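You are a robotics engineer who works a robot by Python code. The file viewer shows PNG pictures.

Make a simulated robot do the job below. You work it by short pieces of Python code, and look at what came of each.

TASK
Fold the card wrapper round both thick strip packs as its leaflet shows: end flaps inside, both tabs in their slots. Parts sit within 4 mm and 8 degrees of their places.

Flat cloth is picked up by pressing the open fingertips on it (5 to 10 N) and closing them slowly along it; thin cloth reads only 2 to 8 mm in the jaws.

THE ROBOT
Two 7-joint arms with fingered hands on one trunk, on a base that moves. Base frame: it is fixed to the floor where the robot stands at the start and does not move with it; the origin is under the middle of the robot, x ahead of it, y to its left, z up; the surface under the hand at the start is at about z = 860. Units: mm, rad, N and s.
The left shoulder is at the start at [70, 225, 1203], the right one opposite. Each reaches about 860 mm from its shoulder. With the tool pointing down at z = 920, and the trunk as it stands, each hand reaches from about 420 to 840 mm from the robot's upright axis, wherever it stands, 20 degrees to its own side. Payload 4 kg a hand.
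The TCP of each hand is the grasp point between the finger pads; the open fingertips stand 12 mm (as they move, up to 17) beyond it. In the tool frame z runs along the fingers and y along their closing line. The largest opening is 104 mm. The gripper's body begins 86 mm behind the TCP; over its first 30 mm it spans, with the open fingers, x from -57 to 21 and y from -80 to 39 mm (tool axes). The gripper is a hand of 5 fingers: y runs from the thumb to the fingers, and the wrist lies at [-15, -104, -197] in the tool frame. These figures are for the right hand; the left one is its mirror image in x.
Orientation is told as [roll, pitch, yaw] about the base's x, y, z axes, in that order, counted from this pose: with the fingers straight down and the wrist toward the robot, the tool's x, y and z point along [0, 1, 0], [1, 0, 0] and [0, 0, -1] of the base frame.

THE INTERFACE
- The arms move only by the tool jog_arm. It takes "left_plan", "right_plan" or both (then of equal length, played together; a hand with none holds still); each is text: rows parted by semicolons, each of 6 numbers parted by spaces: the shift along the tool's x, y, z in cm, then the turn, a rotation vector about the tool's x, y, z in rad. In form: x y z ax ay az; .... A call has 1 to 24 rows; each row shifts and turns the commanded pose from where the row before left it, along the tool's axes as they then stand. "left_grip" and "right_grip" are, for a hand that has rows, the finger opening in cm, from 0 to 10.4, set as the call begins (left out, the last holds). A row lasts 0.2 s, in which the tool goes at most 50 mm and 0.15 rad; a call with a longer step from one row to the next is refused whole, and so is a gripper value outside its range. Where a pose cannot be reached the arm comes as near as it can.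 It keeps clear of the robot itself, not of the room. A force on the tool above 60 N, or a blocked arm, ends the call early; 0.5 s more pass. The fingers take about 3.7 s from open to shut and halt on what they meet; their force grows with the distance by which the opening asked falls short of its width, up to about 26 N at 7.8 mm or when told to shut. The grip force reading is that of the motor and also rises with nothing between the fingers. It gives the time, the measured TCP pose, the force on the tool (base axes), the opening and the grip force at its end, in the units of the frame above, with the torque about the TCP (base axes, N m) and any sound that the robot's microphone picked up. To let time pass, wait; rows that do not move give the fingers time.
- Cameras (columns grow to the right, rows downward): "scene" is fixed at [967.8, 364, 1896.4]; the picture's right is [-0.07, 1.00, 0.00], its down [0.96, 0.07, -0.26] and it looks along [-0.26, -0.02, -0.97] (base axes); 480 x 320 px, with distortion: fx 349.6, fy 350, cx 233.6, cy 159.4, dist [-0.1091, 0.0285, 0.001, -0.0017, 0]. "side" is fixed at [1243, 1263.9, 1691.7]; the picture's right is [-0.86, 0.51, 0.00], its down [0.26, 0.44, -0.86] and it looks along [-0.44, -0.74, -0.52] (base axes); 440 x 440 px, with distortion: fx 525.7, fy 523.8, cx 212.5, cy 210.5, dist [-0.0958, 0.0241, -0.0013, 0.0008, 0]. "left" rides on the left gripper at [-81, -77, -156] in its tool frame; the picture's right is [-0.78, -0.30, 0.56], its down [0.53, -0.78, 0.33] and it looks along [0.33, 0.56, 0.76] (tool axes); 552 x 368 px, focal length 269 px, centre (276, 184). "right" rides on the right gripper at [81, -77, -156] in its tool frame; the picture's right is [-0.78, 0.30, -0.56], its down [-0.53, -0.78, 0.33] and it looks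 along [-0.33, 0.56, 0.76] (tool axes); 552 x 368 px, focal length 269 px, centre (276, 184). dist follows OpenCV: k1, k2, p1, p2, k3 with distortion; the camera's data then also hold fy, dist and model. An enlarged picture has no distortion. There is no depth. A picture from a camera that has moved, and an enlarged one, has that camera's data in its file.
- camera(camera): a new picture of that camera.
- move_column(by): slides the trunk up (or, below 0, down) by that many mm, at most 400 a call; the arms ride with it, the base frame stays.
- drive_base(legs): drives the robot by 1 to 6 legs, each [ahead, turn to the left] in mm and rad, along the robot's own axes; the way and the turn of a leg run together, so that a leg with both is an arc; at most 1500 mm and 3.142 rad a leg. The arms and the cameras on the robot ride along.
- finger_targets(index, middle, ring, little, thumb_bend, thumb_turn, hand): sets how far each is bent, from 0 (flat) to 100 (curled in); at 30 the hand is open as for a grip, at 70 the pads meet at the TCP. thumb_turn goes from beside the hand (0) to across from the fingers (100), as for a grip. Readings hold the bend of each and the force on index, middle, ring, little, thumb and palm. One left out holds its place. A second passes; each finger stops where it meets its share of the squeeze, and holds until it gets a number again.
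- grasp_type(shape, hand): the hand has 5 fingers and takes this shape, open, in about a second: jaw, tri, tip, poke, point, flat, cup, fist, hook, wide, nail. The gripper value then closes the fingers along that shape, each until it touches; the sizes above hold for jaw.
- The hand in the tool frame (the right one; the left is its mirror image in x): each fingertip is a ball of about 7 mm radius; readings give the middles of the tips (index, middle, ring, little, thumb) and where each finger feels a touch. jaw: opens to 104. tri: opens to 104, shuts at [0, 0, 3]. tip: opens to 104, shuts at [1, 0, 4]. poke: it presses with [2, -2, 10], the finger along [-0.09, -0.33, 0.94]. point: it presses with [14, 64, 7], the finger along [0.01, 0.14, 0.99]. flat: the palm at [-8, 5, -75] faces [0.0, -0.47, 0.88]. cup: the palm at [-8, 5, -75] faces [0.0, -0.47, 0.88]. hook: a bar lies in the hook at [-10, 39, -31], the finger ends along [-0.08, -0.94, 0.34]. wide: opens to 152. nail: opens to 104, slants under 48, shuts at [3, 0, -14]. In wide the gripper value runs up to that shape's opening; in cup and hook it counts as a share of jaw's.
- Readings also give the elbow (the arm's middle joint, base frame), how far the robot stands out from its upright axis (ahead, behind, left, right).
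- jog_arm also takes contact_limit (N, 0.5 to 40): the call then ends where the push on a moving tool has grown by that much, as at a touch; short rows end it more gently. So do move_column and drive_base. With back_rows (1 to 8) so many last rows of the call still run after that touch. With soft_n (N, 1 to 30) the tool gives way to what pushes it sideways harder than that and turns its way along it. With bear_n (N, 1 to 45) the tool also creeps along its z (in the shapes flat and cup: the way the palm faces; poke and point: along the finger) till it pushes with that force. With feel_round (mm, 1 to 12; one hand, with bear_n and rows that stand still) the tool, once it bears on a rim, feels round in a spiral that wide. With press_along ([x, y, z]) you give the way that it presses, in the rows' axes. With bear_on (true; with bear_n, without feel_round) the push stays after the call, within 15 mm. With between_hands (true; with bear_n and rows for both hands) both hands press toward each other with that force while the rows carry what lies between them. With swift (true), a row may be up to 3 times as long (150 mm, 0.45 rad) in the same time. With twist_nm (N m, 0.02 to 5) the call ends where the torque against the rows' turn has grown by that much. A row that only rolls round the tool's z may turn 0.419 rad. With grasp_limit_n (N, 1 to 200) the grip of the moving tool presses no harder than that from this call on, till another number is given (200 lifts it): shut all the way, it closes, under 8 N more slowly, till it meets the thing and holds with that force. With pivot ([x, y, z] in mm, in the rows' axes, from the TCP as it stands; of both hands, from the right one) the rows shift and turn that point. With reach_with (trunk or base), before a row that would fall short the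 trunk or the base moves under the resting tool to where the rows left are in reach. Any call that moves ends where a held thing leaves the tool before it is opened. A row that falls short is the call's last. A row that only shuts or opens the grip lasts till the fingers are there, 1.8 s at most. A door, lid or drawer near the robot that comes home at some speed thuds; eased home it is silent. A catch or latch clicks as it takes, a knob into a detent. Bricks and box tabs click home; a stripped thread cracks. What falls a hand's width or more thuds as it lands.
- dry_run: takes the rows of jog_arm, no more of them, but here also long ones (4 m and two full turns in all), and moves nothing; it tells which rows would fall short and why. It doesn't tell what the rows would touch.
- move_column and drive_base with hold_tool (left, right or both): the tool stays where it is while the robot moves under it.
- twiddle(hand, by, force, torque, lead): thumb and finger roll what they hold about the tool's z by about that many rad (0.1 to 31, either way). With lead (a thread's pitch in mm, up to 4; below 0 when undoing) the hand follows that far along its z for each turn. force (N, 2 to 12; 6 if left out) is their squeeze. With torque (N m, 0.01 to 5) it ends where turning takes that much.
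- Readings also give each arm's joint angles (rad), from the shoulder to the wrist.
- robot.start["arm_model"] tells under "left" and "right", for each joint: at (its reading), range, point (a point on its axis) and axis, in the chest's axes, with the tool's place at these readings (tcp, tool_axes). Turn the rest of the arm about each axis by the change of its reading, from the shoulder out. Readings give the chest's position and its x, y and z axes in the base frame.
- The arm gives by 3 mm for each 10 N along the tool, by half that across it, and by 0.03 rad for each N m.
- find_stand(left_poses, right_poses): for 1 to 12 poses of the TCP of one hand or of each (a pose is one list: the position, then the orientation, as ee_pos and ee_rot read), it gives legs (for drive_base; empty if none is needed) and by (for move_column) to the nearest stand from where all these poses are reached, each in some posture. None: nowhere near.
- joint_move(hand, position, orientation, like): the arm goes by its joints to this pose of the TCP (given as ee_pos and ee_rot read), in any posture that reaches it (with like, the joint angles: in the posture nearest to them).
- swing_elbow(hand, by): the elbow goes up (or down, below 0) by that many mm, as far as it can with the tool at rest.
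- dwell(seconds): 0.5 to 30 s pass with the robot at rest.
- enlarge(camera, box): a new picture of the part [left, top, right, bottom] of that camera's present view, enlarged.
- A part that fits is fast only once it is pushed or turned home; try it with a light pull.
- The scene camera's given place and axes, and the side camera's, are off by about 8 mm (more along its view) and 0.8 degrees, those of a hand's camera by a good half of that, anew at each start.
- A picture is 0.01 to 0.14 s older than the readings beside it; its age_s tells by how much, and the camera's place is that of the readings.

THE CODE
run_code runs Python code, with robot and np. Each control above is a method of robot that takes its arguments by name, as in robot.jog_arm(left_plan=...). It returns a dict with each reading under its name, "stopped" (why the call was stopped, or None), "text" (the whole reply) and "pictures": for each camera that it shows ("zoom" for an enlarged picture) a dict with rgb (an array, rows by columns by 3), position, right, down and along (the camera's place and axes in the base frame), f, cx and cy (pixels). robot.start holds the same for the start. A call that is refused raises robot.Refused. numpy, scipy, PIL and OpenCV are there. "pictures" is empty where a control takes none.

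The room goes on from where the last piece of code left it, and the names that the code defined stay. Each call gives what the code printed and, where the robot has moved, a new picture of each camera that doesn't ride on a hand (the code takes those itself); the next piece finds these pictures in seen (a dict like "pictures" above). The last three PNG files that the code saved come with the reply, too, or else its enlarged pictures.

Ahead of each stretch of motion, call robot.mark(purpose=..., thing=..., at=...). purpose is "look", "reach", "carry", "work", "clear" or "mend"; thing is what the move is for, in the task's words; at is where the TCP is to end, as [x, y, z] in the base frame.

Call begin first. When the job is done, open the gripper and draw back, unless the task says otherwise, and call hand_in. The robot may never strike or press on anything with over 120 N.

Request:
begin()

```text
The code runs in /workdir/runs/start0.
t: 0.0
left_ee_pos: [470.6, 390.5, 1162.5]
left_ee_rot: [0.002, 0.002, 0.001]
left_wrist_force: [0.3, 0.8, 0.3]
left_ft_torque: [-0.01, -0.01, -0.03]
left_grip_width: 103.8
left_grasp_force: 0.0
left_shape: jaw
left_bend: [30.0, 30.0, 30.0, 30.0, 30.0, 97.0]
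left_finger forces: [0.0, 0.0, 0.0, 0.0, 0.0, 0.0]
left_fingertips: [[-5.7, 57.3, 2.5], [11.2, 58.9, 3.9], [27.6, 59.8, 0.1], [42.9, 56.8, -19.3], [-0.3, -59.2, 2.3]]
left_joint angles: [0.909, 1.152, -0.166, 1.998, 1.243, -1.838, 0.475]
left_elbow: [190.7, 525.6, 1132.1]
right_ee_pos: [562.4, -26.9, 1174.5]
right_ee_rot: [0.0, 0.002, 0.0]
right_wrist_force: [0.7, -0.4, -1.0]
right_ft_torque: [0.01, 0.01, -0.02]
right_grip_width: 103.8
right_grasp_force: 0.0
right_shape: jaw
right_bend: [30.0, 30.0, 30.0, 30.0, 30.0, 97.0]
right_finger forces: [0.0, 0.0, 0.0, 0.0, 0.0, 0.0]
right_fingertips: [[6.3, 57.7, 3.7], [-10.7, 58.8, 3.9], [-28.3, 58.7, 0.1], [-42.9, 56.7, -18.9], [-0.6, -58.7, 2.6]]
right_joint angles: [1.712, 0.346, -1.222, 1.662, -2.033, 1.759, -1.953]
right_elbow: [386.7, -320.4, 1252.9]
trunk travel left (down, up): [-698.0, 242.0]
robot x, y, heading: [-0.1, -2.9, -0.003]
stands out: [638.0, 270.0, 603.0, 389.0]
chest position: [0.6, -0.8, 1203.1]
chest axes: [[1.0, 0.0, -0.0002], [0.0, 1.0, -0.0002], [0.0002, 0.0002, 1.0]]
at 0 s; pictures: scene, side
```

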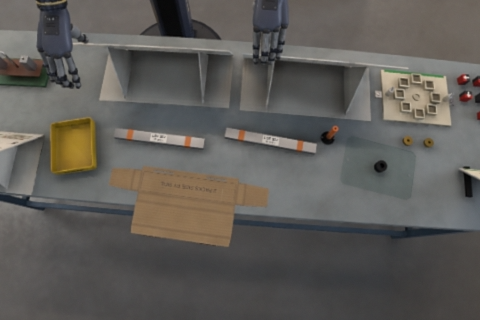

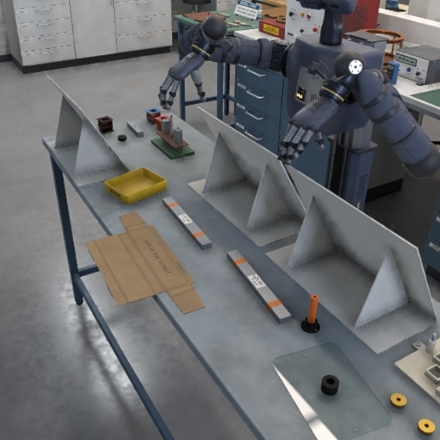

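```python
print(robot.start.keys())
from PIL import Image
def save(p,name):
    Image.fromarray(p['rgb'].astype(np.uint8)).save(name)
r=robot.enlarge(camera='scene',box=[100,110,340,270]); z1=r['pictures']['zoom']; print(r['text']); print({k:v for k,v in z1.items() if k!='rgb'}, z1['rgb'].shape)
r=robot.enlarge(camera='side',box=[70,180,310,340]); z2=r['pictures']['zoom']
print(robot.start['arm_model'])
```

```text
dict_keys(['stopped', 'text', 't', 'left_ee_pos', 'left_ee_rot', 'left_wrist_force', 'left_ft_torque', 'left_grip_width', 'left_grasp_force', 'left_shape', 'left_bend', 'left_finger forces', 'left_fingertips', 'left_joint angles', 'left_elbow', 'right_ee_pos', 'right_ee_rot', 'right_wrist_force', 'right_ft_torque', 'right_grip_width', 'right_grasp_force', 'right_shape', 'right_bend', 'right_finger forces', 'right_fingertips', 'right_joint angles', 'right_elbow', 'trunk travel left (down, up)', 'robot x, y, heading', 'stands out', 'chest position', 'chest axes', 'pictures', 'arm_model'])
1.95 times; it has an f, cx and cy of its own
{'position': array([ 967.8,  364. , 1896.4]), 'right': array([-0.0706,  0.9975,  0.    ]), 'down': array([ 0.9636,  0.0682, -0.2584]), 'along': array([-0.2578, -0.0183, -0.966 ]), 'f': 683.4, 'cx': 267.3, 'cy': 98.4, 'age_s': 0.025} (320, 480, 3)
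{'left': {'at': [0.90984, 1.15192, -0.16633, 1.99823, 1.2425, -1.83853, 0.47438], 'range': [[-1.15192, 2.96706], [-0.40143, 2.56563], [-2.56563, 2.56563], [0.03491, 2.51327], [-2.86234, 2.86234], [-2.00713, 2.00713], [-3.00197, 3.00197]], 'point': [[69.8, 154.8, 0.1], [69.8, 224.8, 0.1], [101.6, 315.3, -24.6], [190.2, 524.9, -68.5], [254.3, 497.4, 4.8], [365.2, 404.6, 158.2], [398.3, 404.6, 114.3]], 'axis': [[0.0, -1.0, -0.0002], [0.6137, -0.0001, 0.7896], [-0.3211, -0.9136, 0.2495], [0.6098, -0.401, -0.6836], [-0.5263, 0.4401, -0.7276], [-0.3643, -0.8898, -0.2747], [-0.6017, -0.0002, 0.7987]], 'slides': [False, False, False, False, False, False, False], 'tcp': [469.7, 389.6, -39.0], 'tool_axes': [[-0.0005, 1.0, -0.0002], [1.0, 0.0005, -0.0001], [-0.0001, -0.0002, -1.0]]}, 'right': {'at': [1.71304, 0.3454, -1.22138, 1.66243, -2.03383, 1.75912, -1.9532], 'range': [[-1.15192, 2.96706], [-0.40143, 2.56563], [-2.56563, 2.56563], [0.03491, 2.51327], [-2.86234, 2.86234], [-2.00713, 2.00713], [-3.00197, 3.00197]], 'point': [[69.8, -155.2, 0.1], [69.8, -225.2, 0.0], [162.0, -258.7, 13.3], [382.5, -319.2, 51.8], [419.4, -233.9, 91.9], [457.3, -41.8, 169.9], [490.4, -41.8, 126.0]], 'axis': [[0.0, -1.0, -0.0002], [0.1419, 0.0002, -0.9899], [0.9314, -0.3385, 0.1335], [-0.2481, -0.3223, 0.9136], [0.18, 0.9113, 0.3703], [-0.7409, 0.3732, -0.5584], [0.6019, 0.0001, -0.7986]], 'slides': [False, False, False, False, False, False, False], 'tcp': [561.8, -26.8, -27.3], 'tool_axes': [[0.0, 1.0, 0.0002], [1.0, 0.0, 0.0001], [0.0001, 0.0002, -1.0]]}}
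at 0 s; pictures: 002_zoom.png, 003_zoom.png
```

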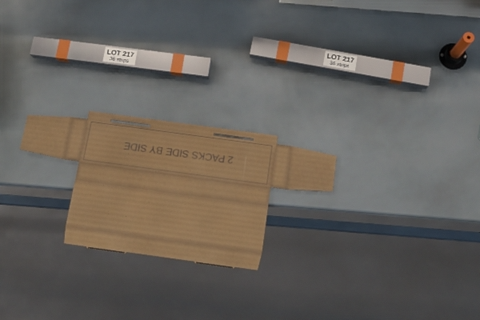

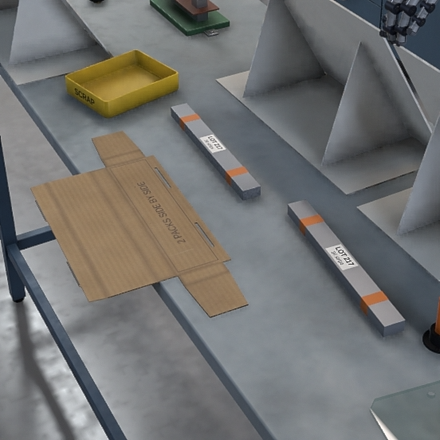

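```python
for c in ['left','right']:
    r=robot.camera(camera=c); p=r['pictures'][c]; save(p,c+'.png'); print({k:v for k,v in p.items() if k!='rgb'})
```

```text
{'position': array([ 393.5,  307.7, 1318.8]), 'right': array([-0.2957, -0.7767, -0.5561]), 'down': array([-0.7767,  0.5344, -0.3335]), 'along': array([ 0.5561,  0.3332, -0.7614]), 'f': 268.7, 'cx': 276.0, 'cy': 184.0, 'age_s': 0.025}
{'position': array([ 484.4,   53.3, 1331.1]), 'right': array([ 0.2956, -0.776 ,  0.5571]), 'down': array([-0.7777, -0.5341, -0.3315]), 'along': array([ 0.5548, -0.3353, -0.7614]), 'f': 268.7, 'cx': 276.0, 'cy': 184.0, 'age_s': 0.03}
at 0 s; pictures: left.png, right.png
```

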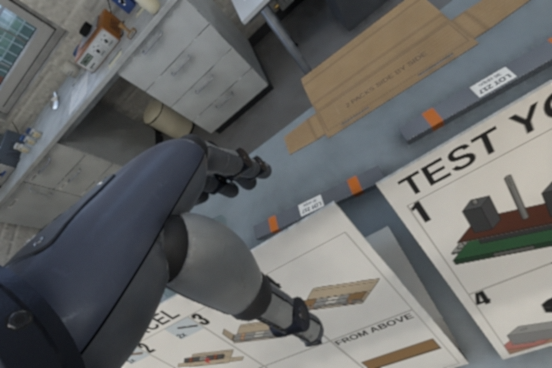

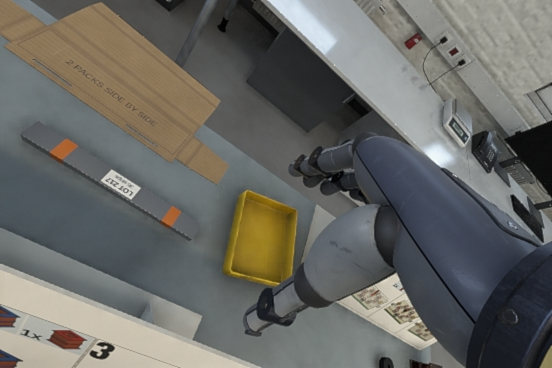

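```python
def zoom(cam,box,name=None,scale=2):
    r=robot.enlarge(camera=cam,box=box); p=r['pictures']['zoom']
    if name:
        im=Image.fromarray(p['rgb'].astype(np.uint8)); im=im.resize((im.width*scale,im.height*scale),Image.BICUBIC); im.save(name)
    return p
za=zoom('scene',[105,155,195,215],'a.png'); zb=zoom('scene',[185,160,275,220],'b.png'); zc=zoom('scene',[120,180,240,260],'c.png')
```

```text
at 0 s; pictures: a.png, b.png, c.png
```

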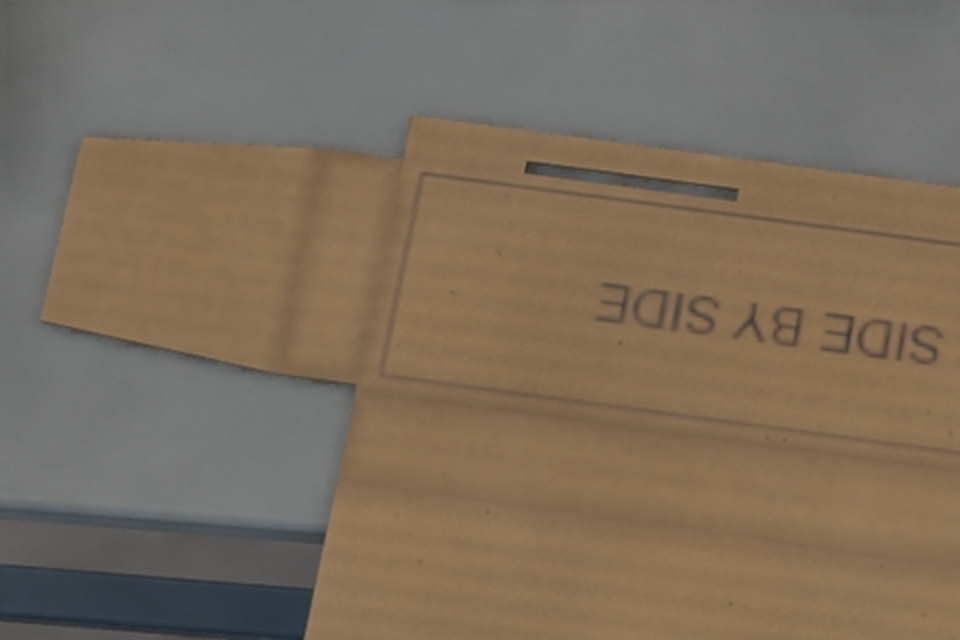

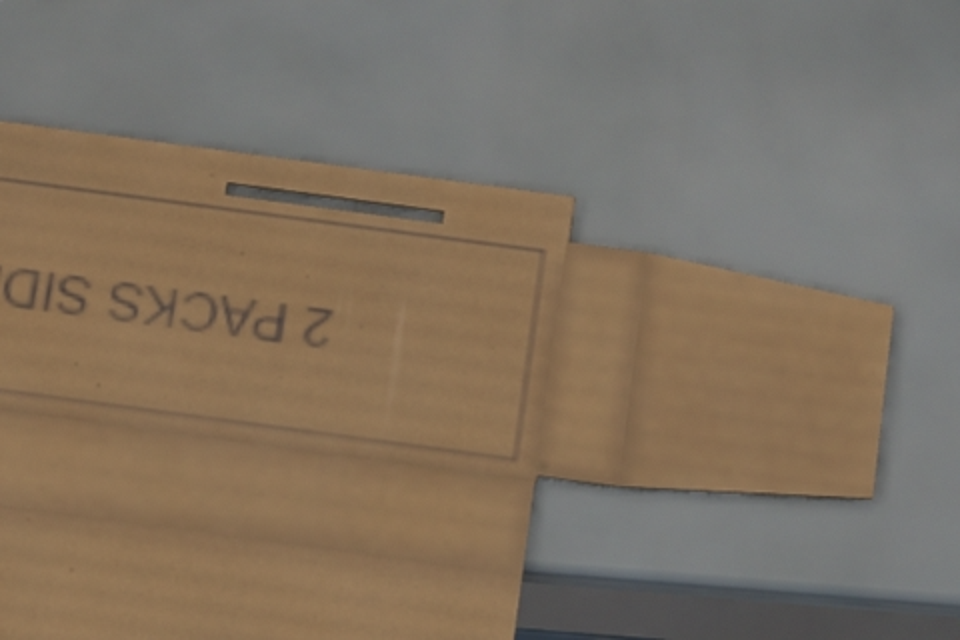

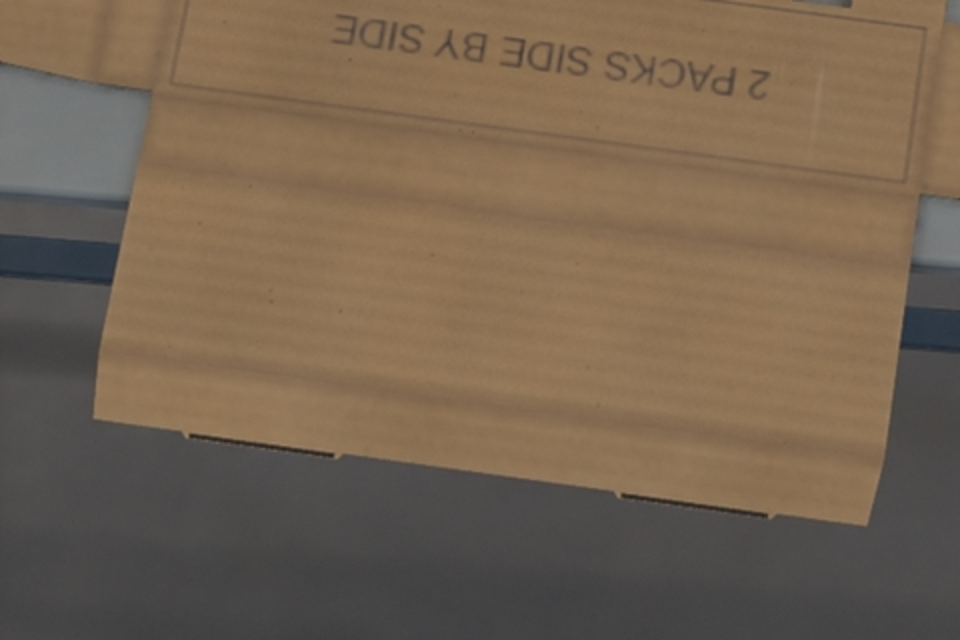

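```python
za=zoom('left',[110,268,260,368],'a.png'); zb=zoom('left',[210,258,375,368],'b.png'); zc=zoom('left',[290,248,470,368],'c.png')
```

```text
at 0 s; pictures: a.png, b.png, c.png
```

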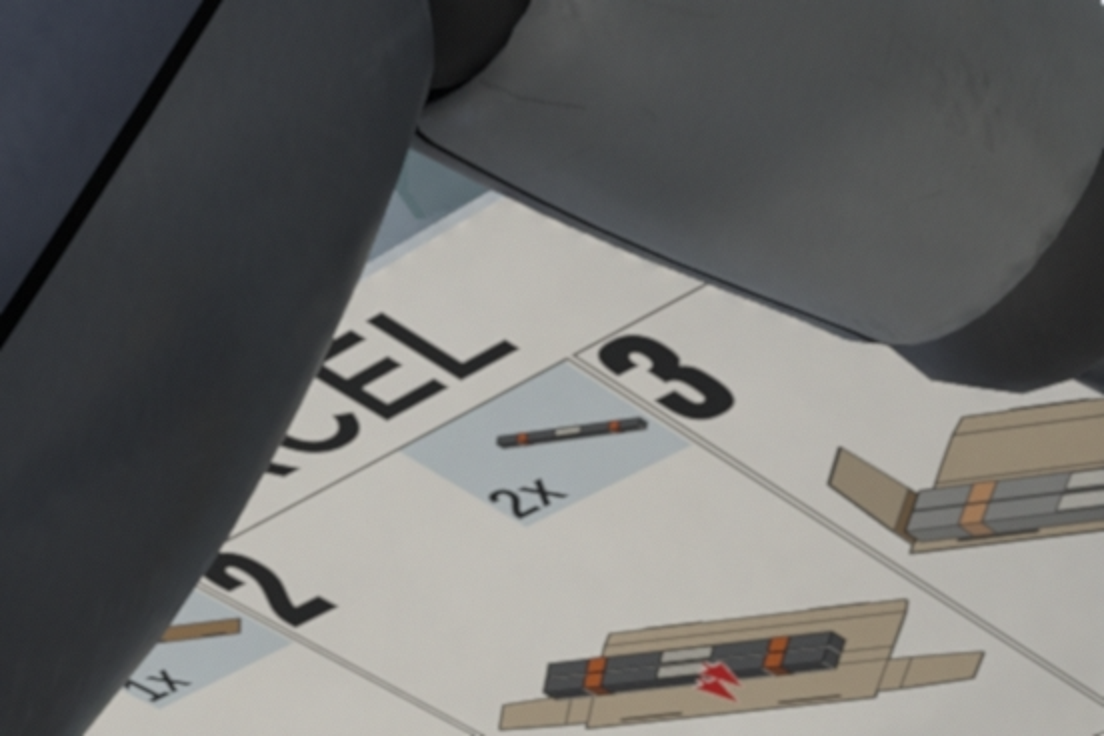

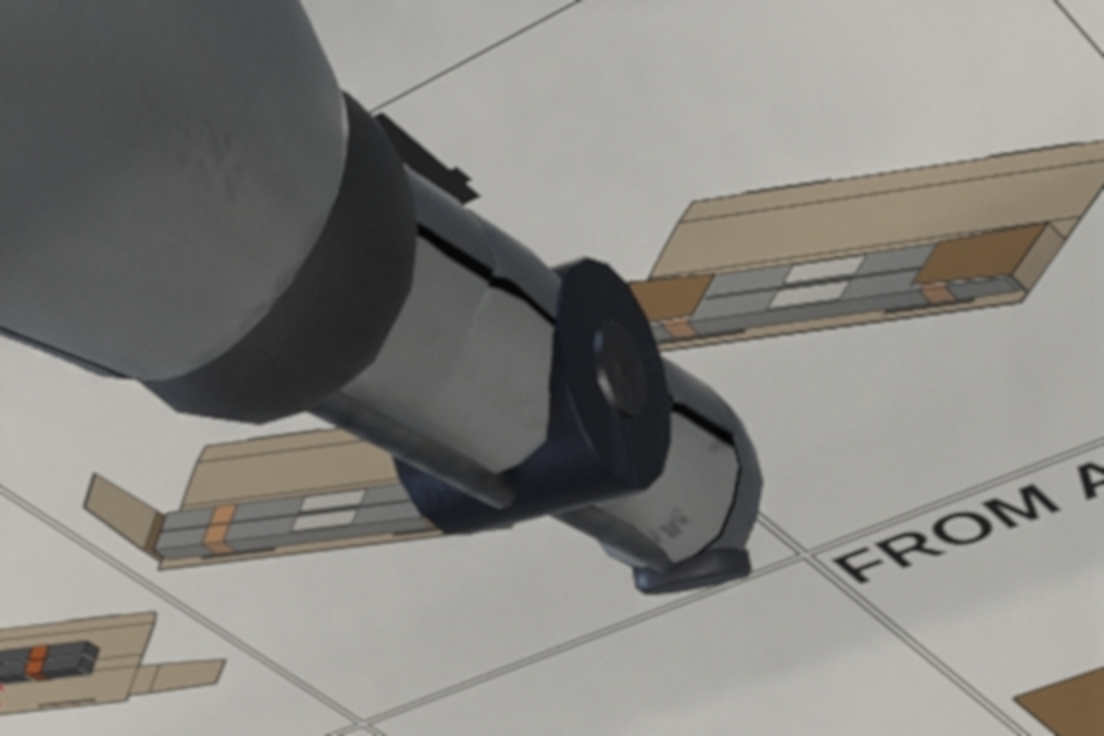

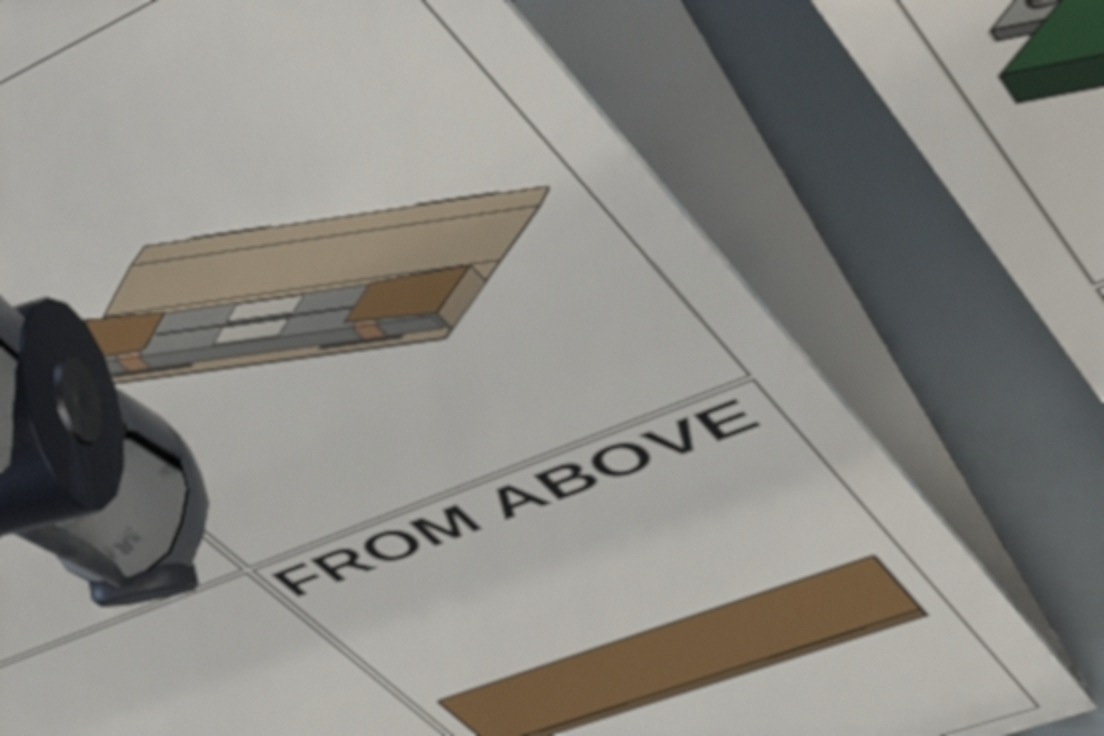

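```python
za=zoom('side',[78,235,158,315],'a.png'); zb=zoom('side',[135,245,215,325],'b.png'); zc=zoom('right',[0,0,240,190],'c.png')
```

```text
at 0 s; pictures: a.png, b.png, c.png
```

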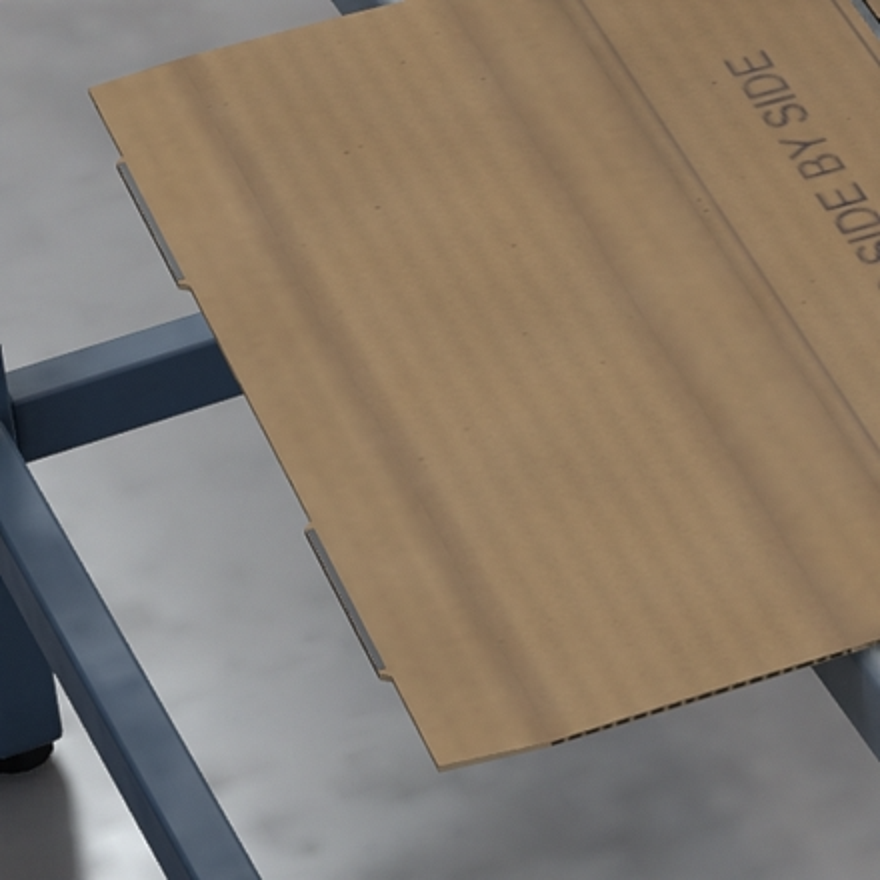

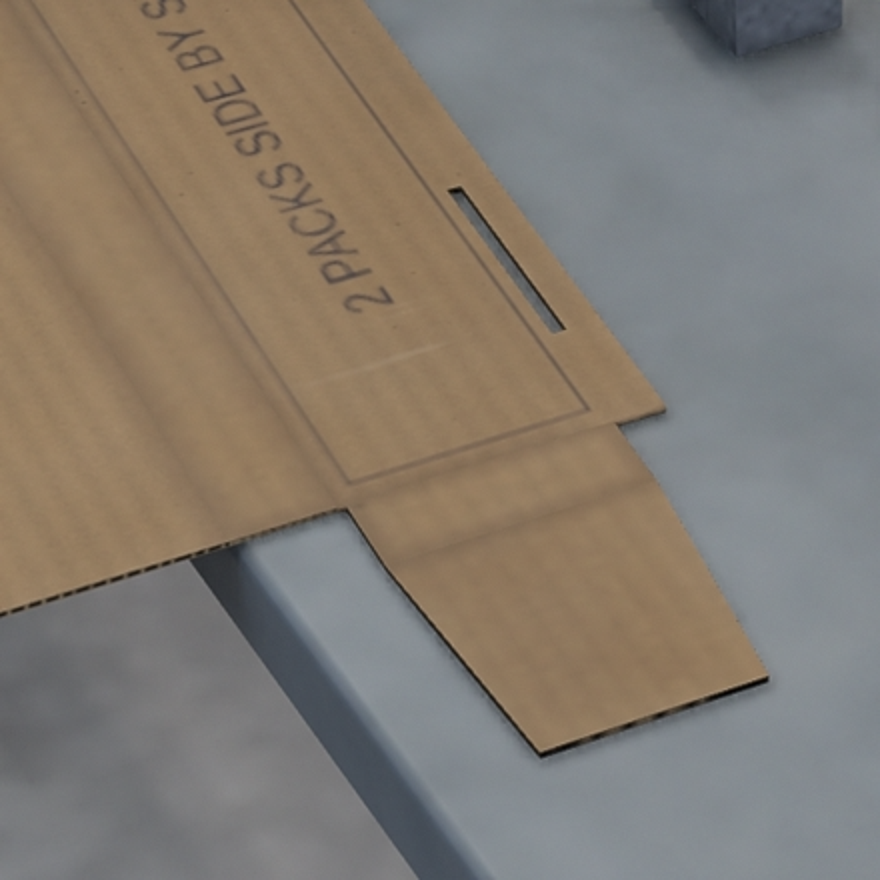

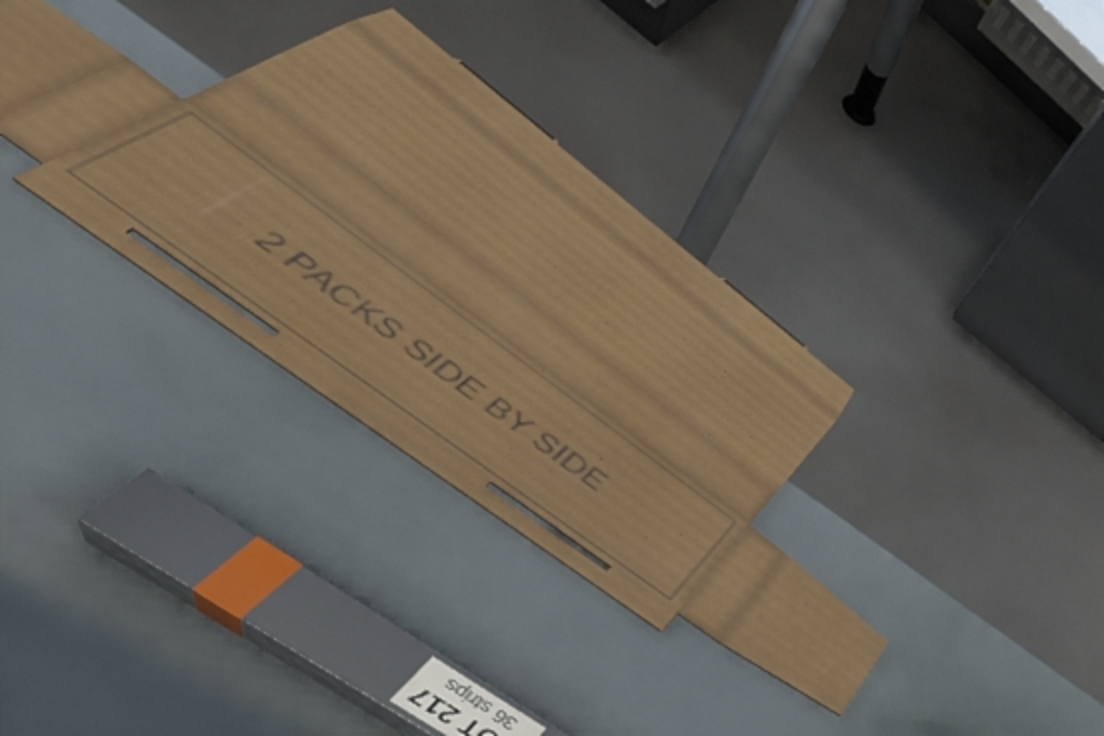

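```python
import cv2
from scipy.spatial.transform import Rotation as Rot
from scipy.optimize import least_squares
np.set_printoptions(precision=1,suppress=True,linewidth=200)
Z={}
def zoom(cam,box,key,scale=2,show=True):
    r=robot.enlarge(camera=cam,box=[float(b) for b in box]); p=r['pictures']['zoom']; p=dict(p); p['scale']=scale; p['cam']=cam; Z[key]=p
    if show:
        im=Image.fromarray(p['rgb'].astype(np.uint8)); im=im.resize((im.width*scale,im.height*scale),Image.BICUBIC); im.save(key+'.png')
    return p
def ray0(p,u,v):
    s=p.get('scale',1)
    u=u/s; v=v/s
    d=np.array(p['along'])+np.array(p['right'])*(u-p['cx'])/p['f']+np.array(p['down'])*(v-p['cy'])/p['f']
    return np.array(p['position'],float),d/np.linalg.norm(d)
def onz(o,d,z): return o+d*(z-o[2])/d[2]
def tri(rays):
    A=np.zeros((3,3));b=np.zeros(3)
    for o,d in rays:
        M=np.eye(3)-np.outer(d,d);A+=M;b+=M@o
    x=np.linalg.solve(A,b)
    return x,[np.linalg.norm(np.cross(x-o,d)) for o,d in rays]
zoom('scene',[105,155,195,215],'sA',show=False); zoom('scene',[185,160,275,220],'sB',show=False); zoom('scene',[120,180,240,260],'sC',show=False)
zoom('side',[78,235,158,315],'dA',show=False); zoom('side',[135,245,215,325],'dB',show=False); zoom('right',[0,0,240,190],'rA',show=False)
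zoom('side',[100,195,180,275],'dC'); zoom('left',[275,40,440,160],'lA'); zoom('left',[380,0,552,110],'lB')
```

```text
at 0 s; pictures: dC.png, lA.png, lB.png
```

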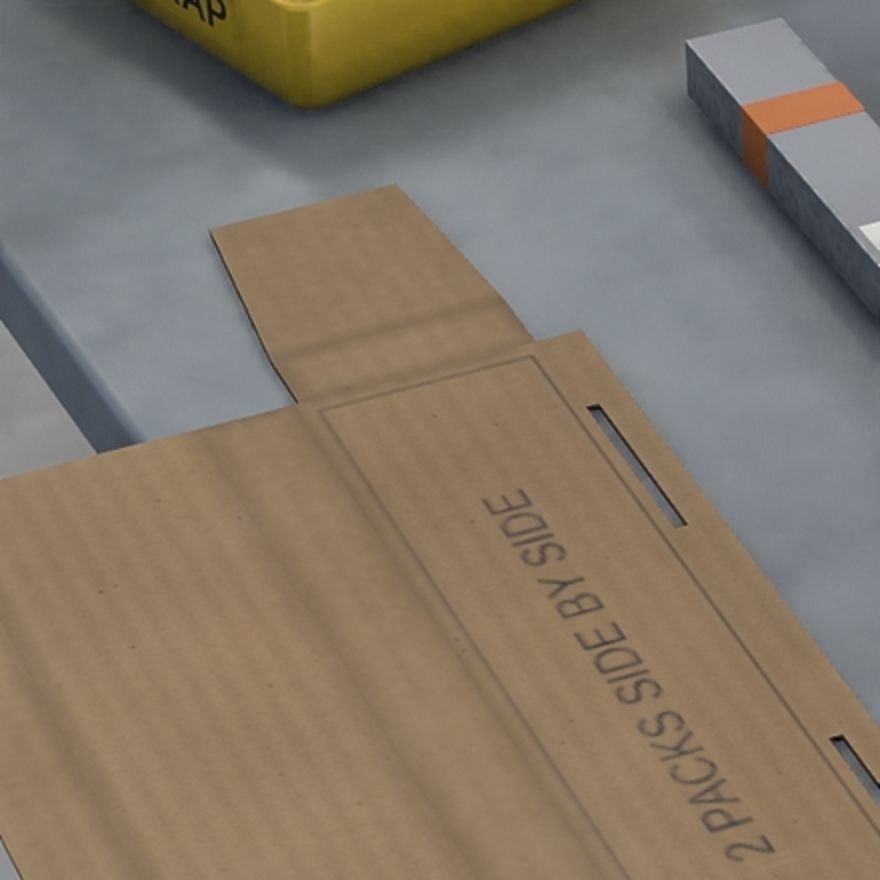

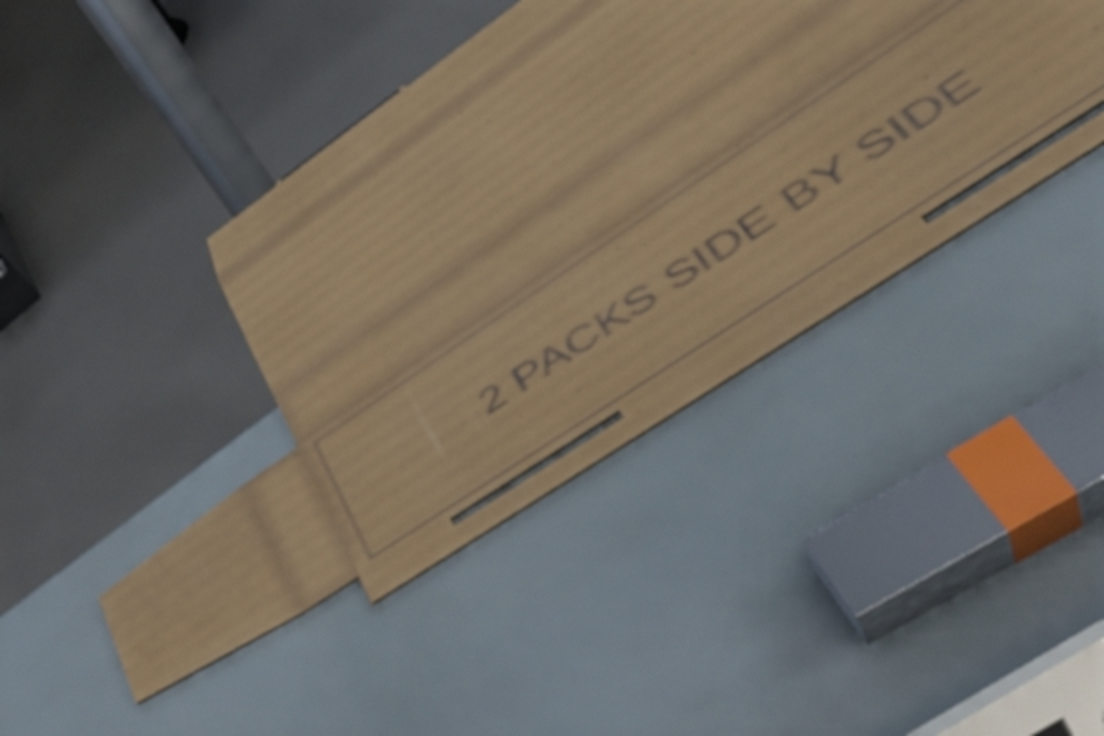

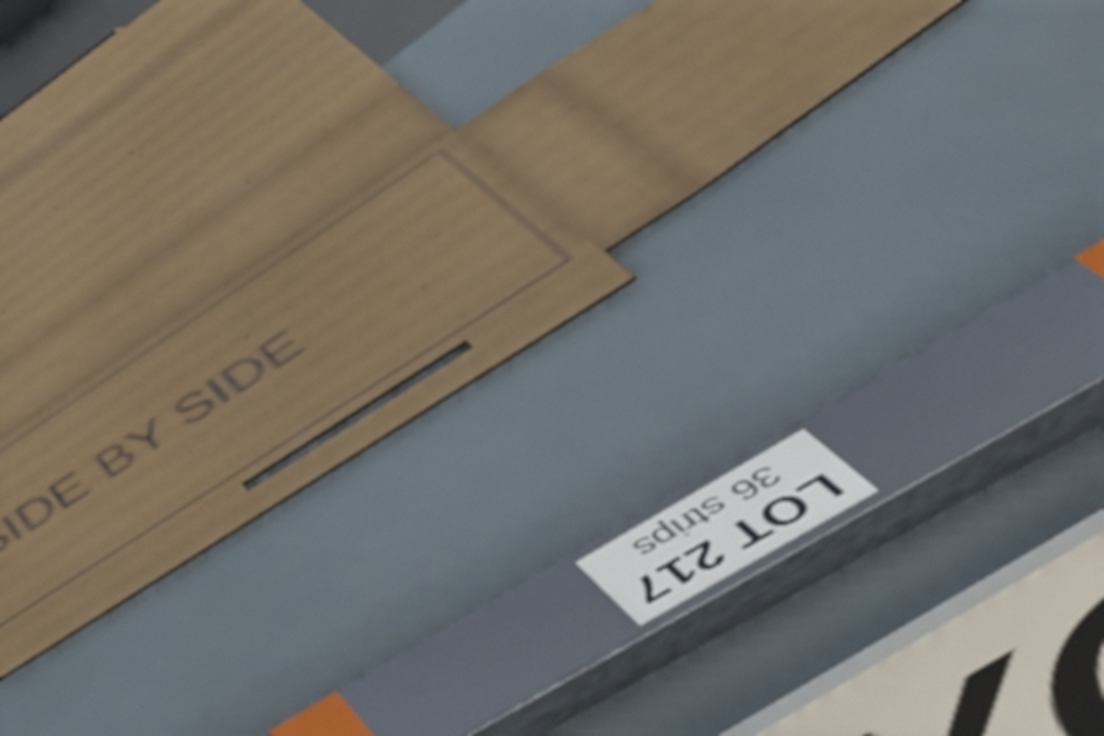

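```python
zoom('scene',[108,105,213,175],'sP1'); zoom('scene',[218,105,323,175],'sP2'); zoom('side',[215,243,300,328],'dP2')
```

```text
at 0 s; pictures: sP1.png, sP2.png, dP2.png
```

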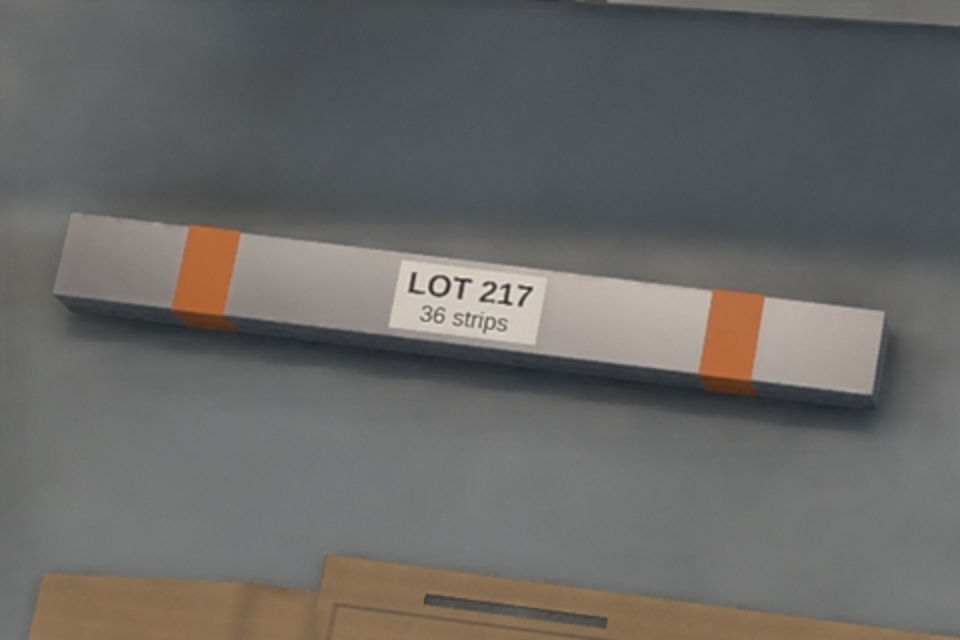

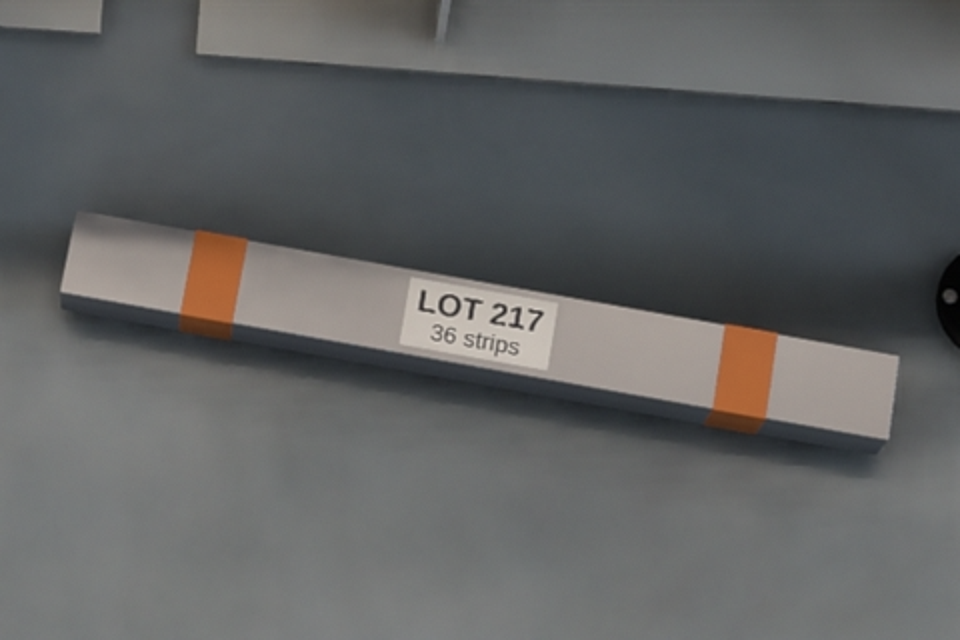

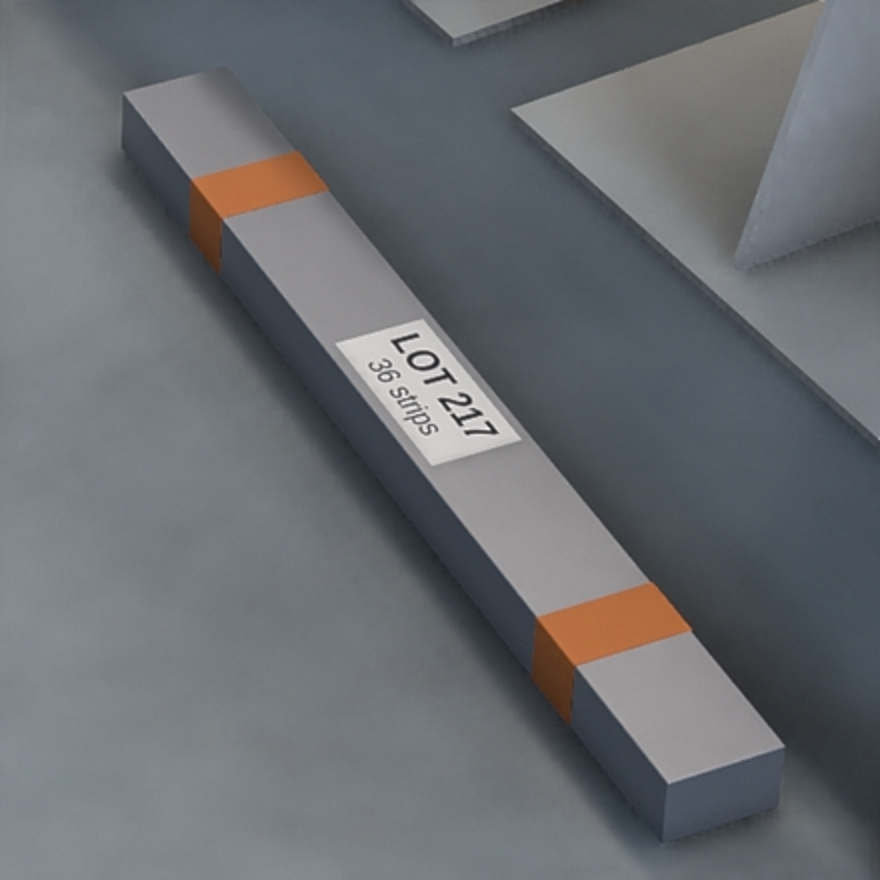

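```python
zoom('side',[150,185,225,260],'dP1'); zoom('right',[10,110,210,250],'rP1'); zoom('left',[245,155,395,255],'lP2')
```

```text
at 0 s; pictures: dP1.png, rP1.png, lP2.png
```

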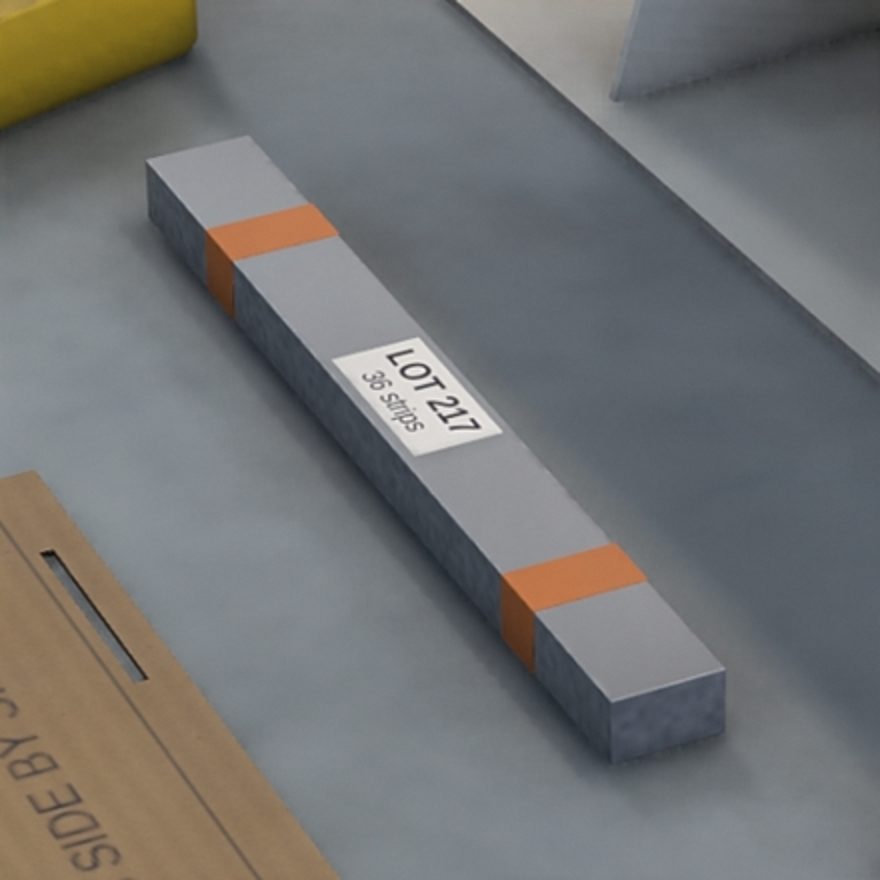

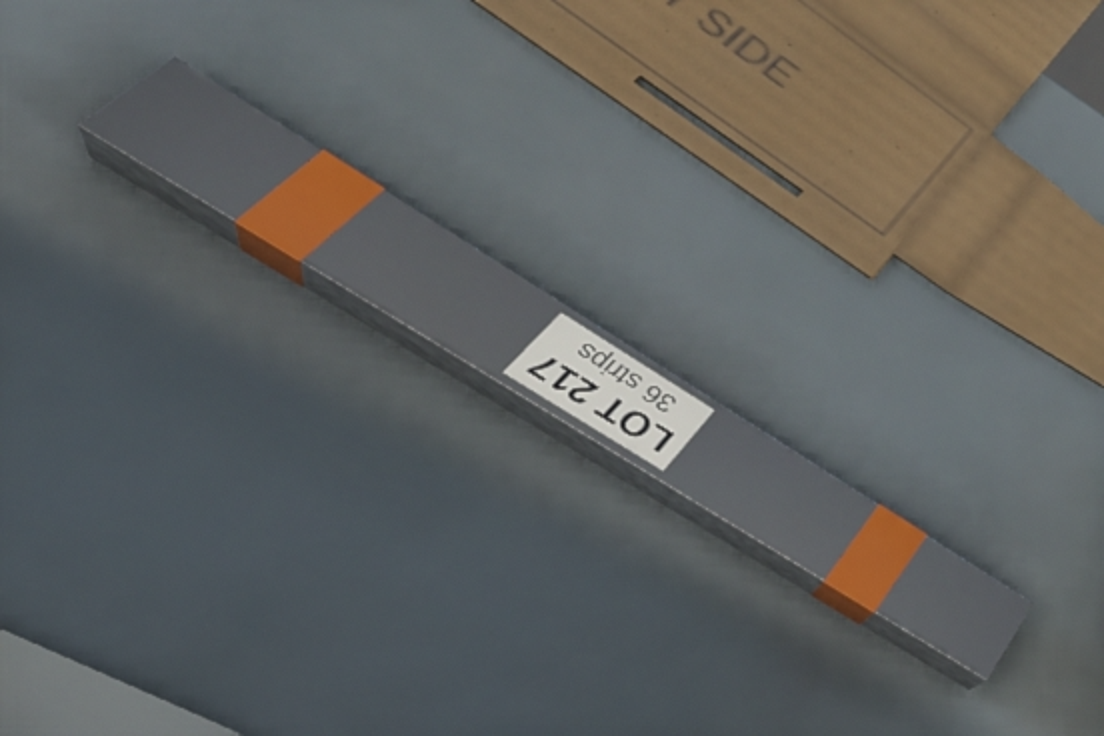

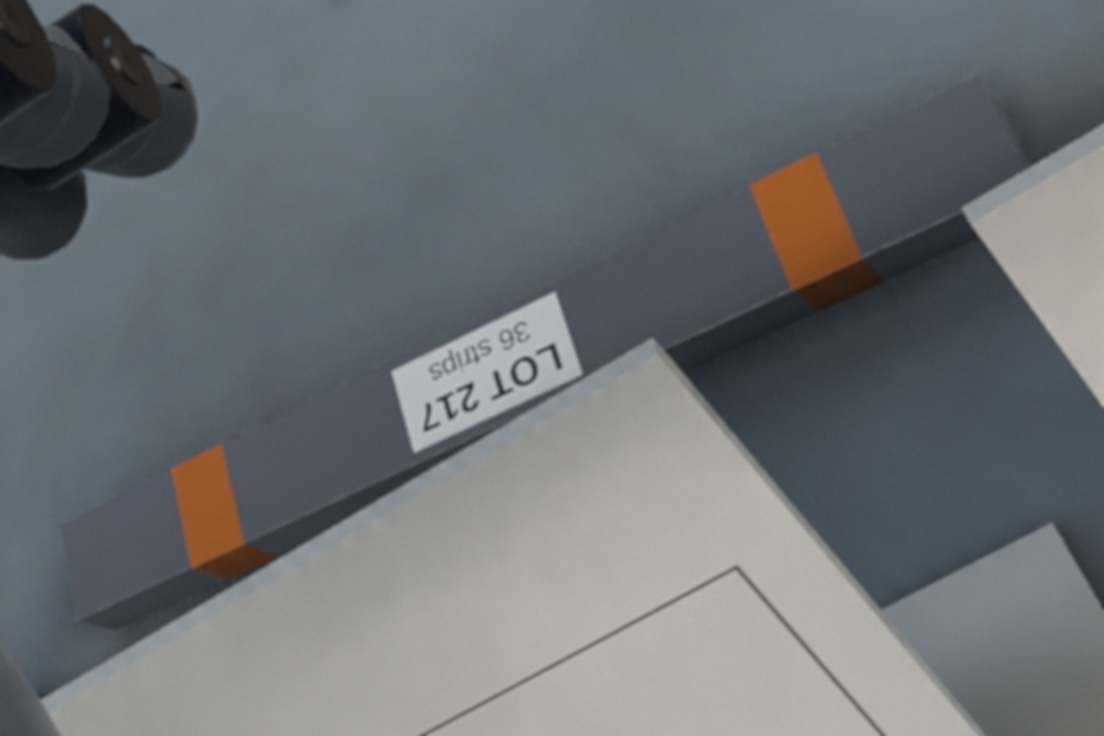

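```python
OBS={
'bNR':[('sA',413,116),('dC',582,330),('rA',663,629),('lB',635,277)],
'bNL':[('sB',574,198),('dB',666,408),('rA',14,179),('lA',373,601)],
'rNR':[('sA',422,173),('dC',533,355),('rA',670,598),('lB',569,258)],
'rFR':[('sA',382,375),('dC',321,410),('rA',734,522),('lB',443,151)],
'rNL':[('sB',543,251),('dB',588,408),('rA',69,171),('lA',372,556)],
'rFL':[('sB',516,459),('dB',351,484),('rA',190,111),('lA',316,443)],
'fRN':[('sA',82,138),('dC',397,184),('rA',840,714)],
'fRF':[('sA',41,320),('dC',211,231),('rA',887,641)],
'fLN':[('sB',893,306),('dB',768,677),('lA',138,701)],
'fLF':[('sB',872,497),('dB',541,751),('lA',100,598)],
'lidR':[('sC',94,418),('dA',89,90),('rA',854,390)],
'lidL':[('sC',868,525),('dA',440,768),('rA',394,9),('lA',207,240)],
'p1NR':[('sP1',72,212),('dP1',249,136),('rP1',986,680)],
'p1FR':[('sP1',54,294),('dP1',147,160),('rP1',1031,600)],
'p1NL':[('sP1',884,311),('dP1',725,669),('rP1',80,125),('lA',860,615)],
'p1FL':[('sP1',872,394),('dP1',612,699),('rP1',177,57),('lA',806,541)],
'p1bFL':[('dP1',612,764),('sP1',875,409)],
'l1NR':[('sP1',401,260),('dP1',416,337),('rP1',665,470),('lB',878,490)],
'l1FR':[('sP1',388,327),('dP1',332,359),('rP1',714,408),('lB',804,429)],
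'l1NL':[('sP1',547,278),('dP1',502,432),('rP1',503,373),('lB',640,626)],
'l1FL':[('sP1',535,345),('dP1',415,456),('rP1',562,313),('lB',576,562)],
'p2NR':[('sP2',78,211),('dP2',225,67)],
'p2FR':[('sP2',61,292),('dP2',123,93),('lP2',978,74)],
'p2NL':[('sP2',899,356),('dP2',785,746),('lP2',77,620)],
'p2FL':[('sP2',888,440),('dP2',668,783),('lP2',62,527)],
'p2bFL':[('dP2',663,843),('sP2',879,454)],
'l2NR':[('sP2',411,277),('dP2',423,319),('lP2',583,374)],
'l2FR':[('sP2',400,343),('dP2',336,343),('lP2',556,292)],
'l2NL':[('sP2',558,302),('dP2',521,439),('lP2',414,452)],
'l2FL':[('sP2',548,370),('dP2',431,466),('lP2',391,370)],
'st2':[('sP2',197,53),('dP2',511,108)],
'st1':[('sP2',101,32),('dP2',454,40),('lP2',1053,523)],
}
CAMS=['scene','side','left','right']
COR={c:np.zeros(6) for c in CAMS}
def campose(p,cor=None):
    c=(cor or COR)[p['cam']]
    R=np.array([p['right'],p['down'],p['along']],float).T
    U,_,Vt=np.linalg.svd(R); R=U@Vt
    return np.array(p['position'],float)+R@c[:3], R@Rot.from_rotvec(c[3:]).as_matrix()
def proj(p,X,cor=None):
    if isinstance(p,str): p=Z[p]
    o,R=campose(p,cor); q=(np.asarray(X,float)-o)@R; s=p.get('scale',1)
    return np.stack([(q[...,0]/q[...,2]*p['f']+p['cx'])*s,(q[...,1]/q[...,2]*p['f']+p['cy'])*s],-1)
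def ray(p,u,v):
    if isinstance(p,str): p=Z[p]
    o,R=campose(p); s=p.get('scale',1)
    d=R@np.array([(u/s-p['cx'])/p['f'],(v/s-p['cy'])/p['f'],1]); return o,d/np.linalg.norm(d)
def pz(k,u,v,z): return onz(*ray(k,u,v),z)
def tr(*obs):
    return tri([ray(*o) for o in obs])
KNOWN=[]  # (key,u,v,X,sigma)
ZP={'p1bFL':(860,4),'p2bFL':(860,4)}
def bundle(verbose=True):
    global COR,PT
    names=list(OBS)
    x0=np.concatenate([np.concatenate([COR[c] for c in CAMS])]+[tr(*OBS[n])[0] for n in names])
    def res(x):
        cor={c:x[6*i:6*i+6] for i,c in enumerate(CAMS)}; out=[]
        for c in CAMS:
            k=1 if c in('scene','side') else .55
            out+=list(cor[c][:3]/(np.array([5,5,8])*k))+list(cor[c][3:]/(np.radians(.5)*k))
        for i,n in enumerate(names):
            X=x[24+3*i:27+3*i]
            for k,u,v in OBS[n]: out+=list((proj(k,X,cor)-[u,v])/1.2)
            if n in ZP: out.append((X[2]-ZP[n][0])/ZP[n][1])
        for k,u,v,X,sg in KNOWN: out+=list((proj(k,X,cor)-[u,v])/sg)
        return np.array(out)
    sc=np.concatenate([[1,1,1,.002,.002,.002]*4,np.ones(3*len(names))])
    s=least_squares(res,x0,x_scale=sc,loss='soft_l1')
    COR={c:s.x[6*i:6*i+6] for i,c in enumerate(CAMS)}
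    PT={n:s.x[24+3*i:27+3*i] for i,n in enumerate(names)}
    if verbose:
        for c in CAMS: print(c,COR[c][:3],np.round(np.degrees(COR[c][3:]),2).tolist())
        for n in names: print(n,PT[n],[round(float(np.linalg.norm(proj(k,PT[n])-[u,v])),1) for k,u,v in OBS[n]])
bundle()
```

```text
scene [-6.1 -0.6  4.8] [-0.04, -0.02, 0.38]
side [ 0.4  0.6 -4.9] [0.13, 0.08, -0.17]
left [ 0.4 -2.2 -1.1] [-0.07, 0.01, -0.03]
right [-2.  -0.5 -8.1] [0.2, 0.05, -0.03]
bNR [730.4  63.9 863. ] [0.5, 0.2, 1.5, 0.5]
bNL [750.5 357.7 860.4] [0.5, 0.6, 0.7, 1.9]
rNR [747.3  69.2 863.6] [0.5, 0.6, 0.3, 0.6]
rFR [806.3  65.  863. ] [1.2, 0.6, 1.2, 0.7]
rNL [766.6 349.9 861.5] [0.3, 0.1, 0.4, 0.4]
rFL [825.7 346.2 861.3] [0.5, 0.2, 0.9, 0.6]
fRN [743.1 -30.4 863.7] [0.8, 0.4, 1.0]
fRF [797.1 -34.1 863.1] [0.6, 0.3, 0.8]
fLN [776.  449.2 860. ] [0.7, 0.3, 1.4]
fLF [829.8 445.4 860.3] [0.4, 0.4, 1.0]
lidR [932.6  53.1 862.4] [1.2, 0.7, 0.2]
lidL [952.3 340.5 860.6] [1.0, 0.3, 1.6, 1.5]
p1NR [619.5 -34.9 879.3] [0.9, 0.2, 0.5]
p1FR [649.6 -35.7 880.3] [0.3, 0.2, 0.2]
p1NL [636.8 245.8 877.8] [0.1, 0.9, 1.1, 2.0]
p1FL [666.3 244.  878.1] [1.2, 0.7, 1.5, 1.2]
p1bFL [666.2 243.8 859.6] [0.1, 0.2]
l1NR [629.9  80.2 879.5] [0.9, 0.8, 0.9, 0.9]
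l1FR [653.7  79.  879.9] [0.6, 0.4, 0.8, 0.3]
l1NL [632.7 130.6 879.2] [0.5, 0.9, 1.5, 0.8]
l1FL [656.8 129.1 879.3] [0.1, 0.7, 0.8, 0.9]
p2NR [597.1 310.3 877.7] [0.1, 0.1]
p2FR [626.5 306.6 877.7] [0.3, 0.4, 0.4]
p2NL [630.2 589.6 875.6] [0.5, 0.3, 0.1]
p2FL [659.6 585.8 875.4] [1.2, 0.7, 2.0]
p2bFL [660.2 586.6 858.7] [0.2, 0.2]
l2NR [613.3 424.3 877.3] [0.4, 0.4, 0.3]
l2FR [637.1 421.5 877.4] [0.5, 0.4, 0.7]
l2NL [619.3 474.3 877.3] [0.6, 0.5, 0.4]
l2FL [643.6 471.6 877.3] [0.8, 0.3, 0.3]
st2 [530.5 347.1 863. ] [0.3, 0.3]
st1 [531.2 340.9 881.4] [78.7, 44.6, 35.5]
at 0 s; pictures: none, as the robot has not moved
```

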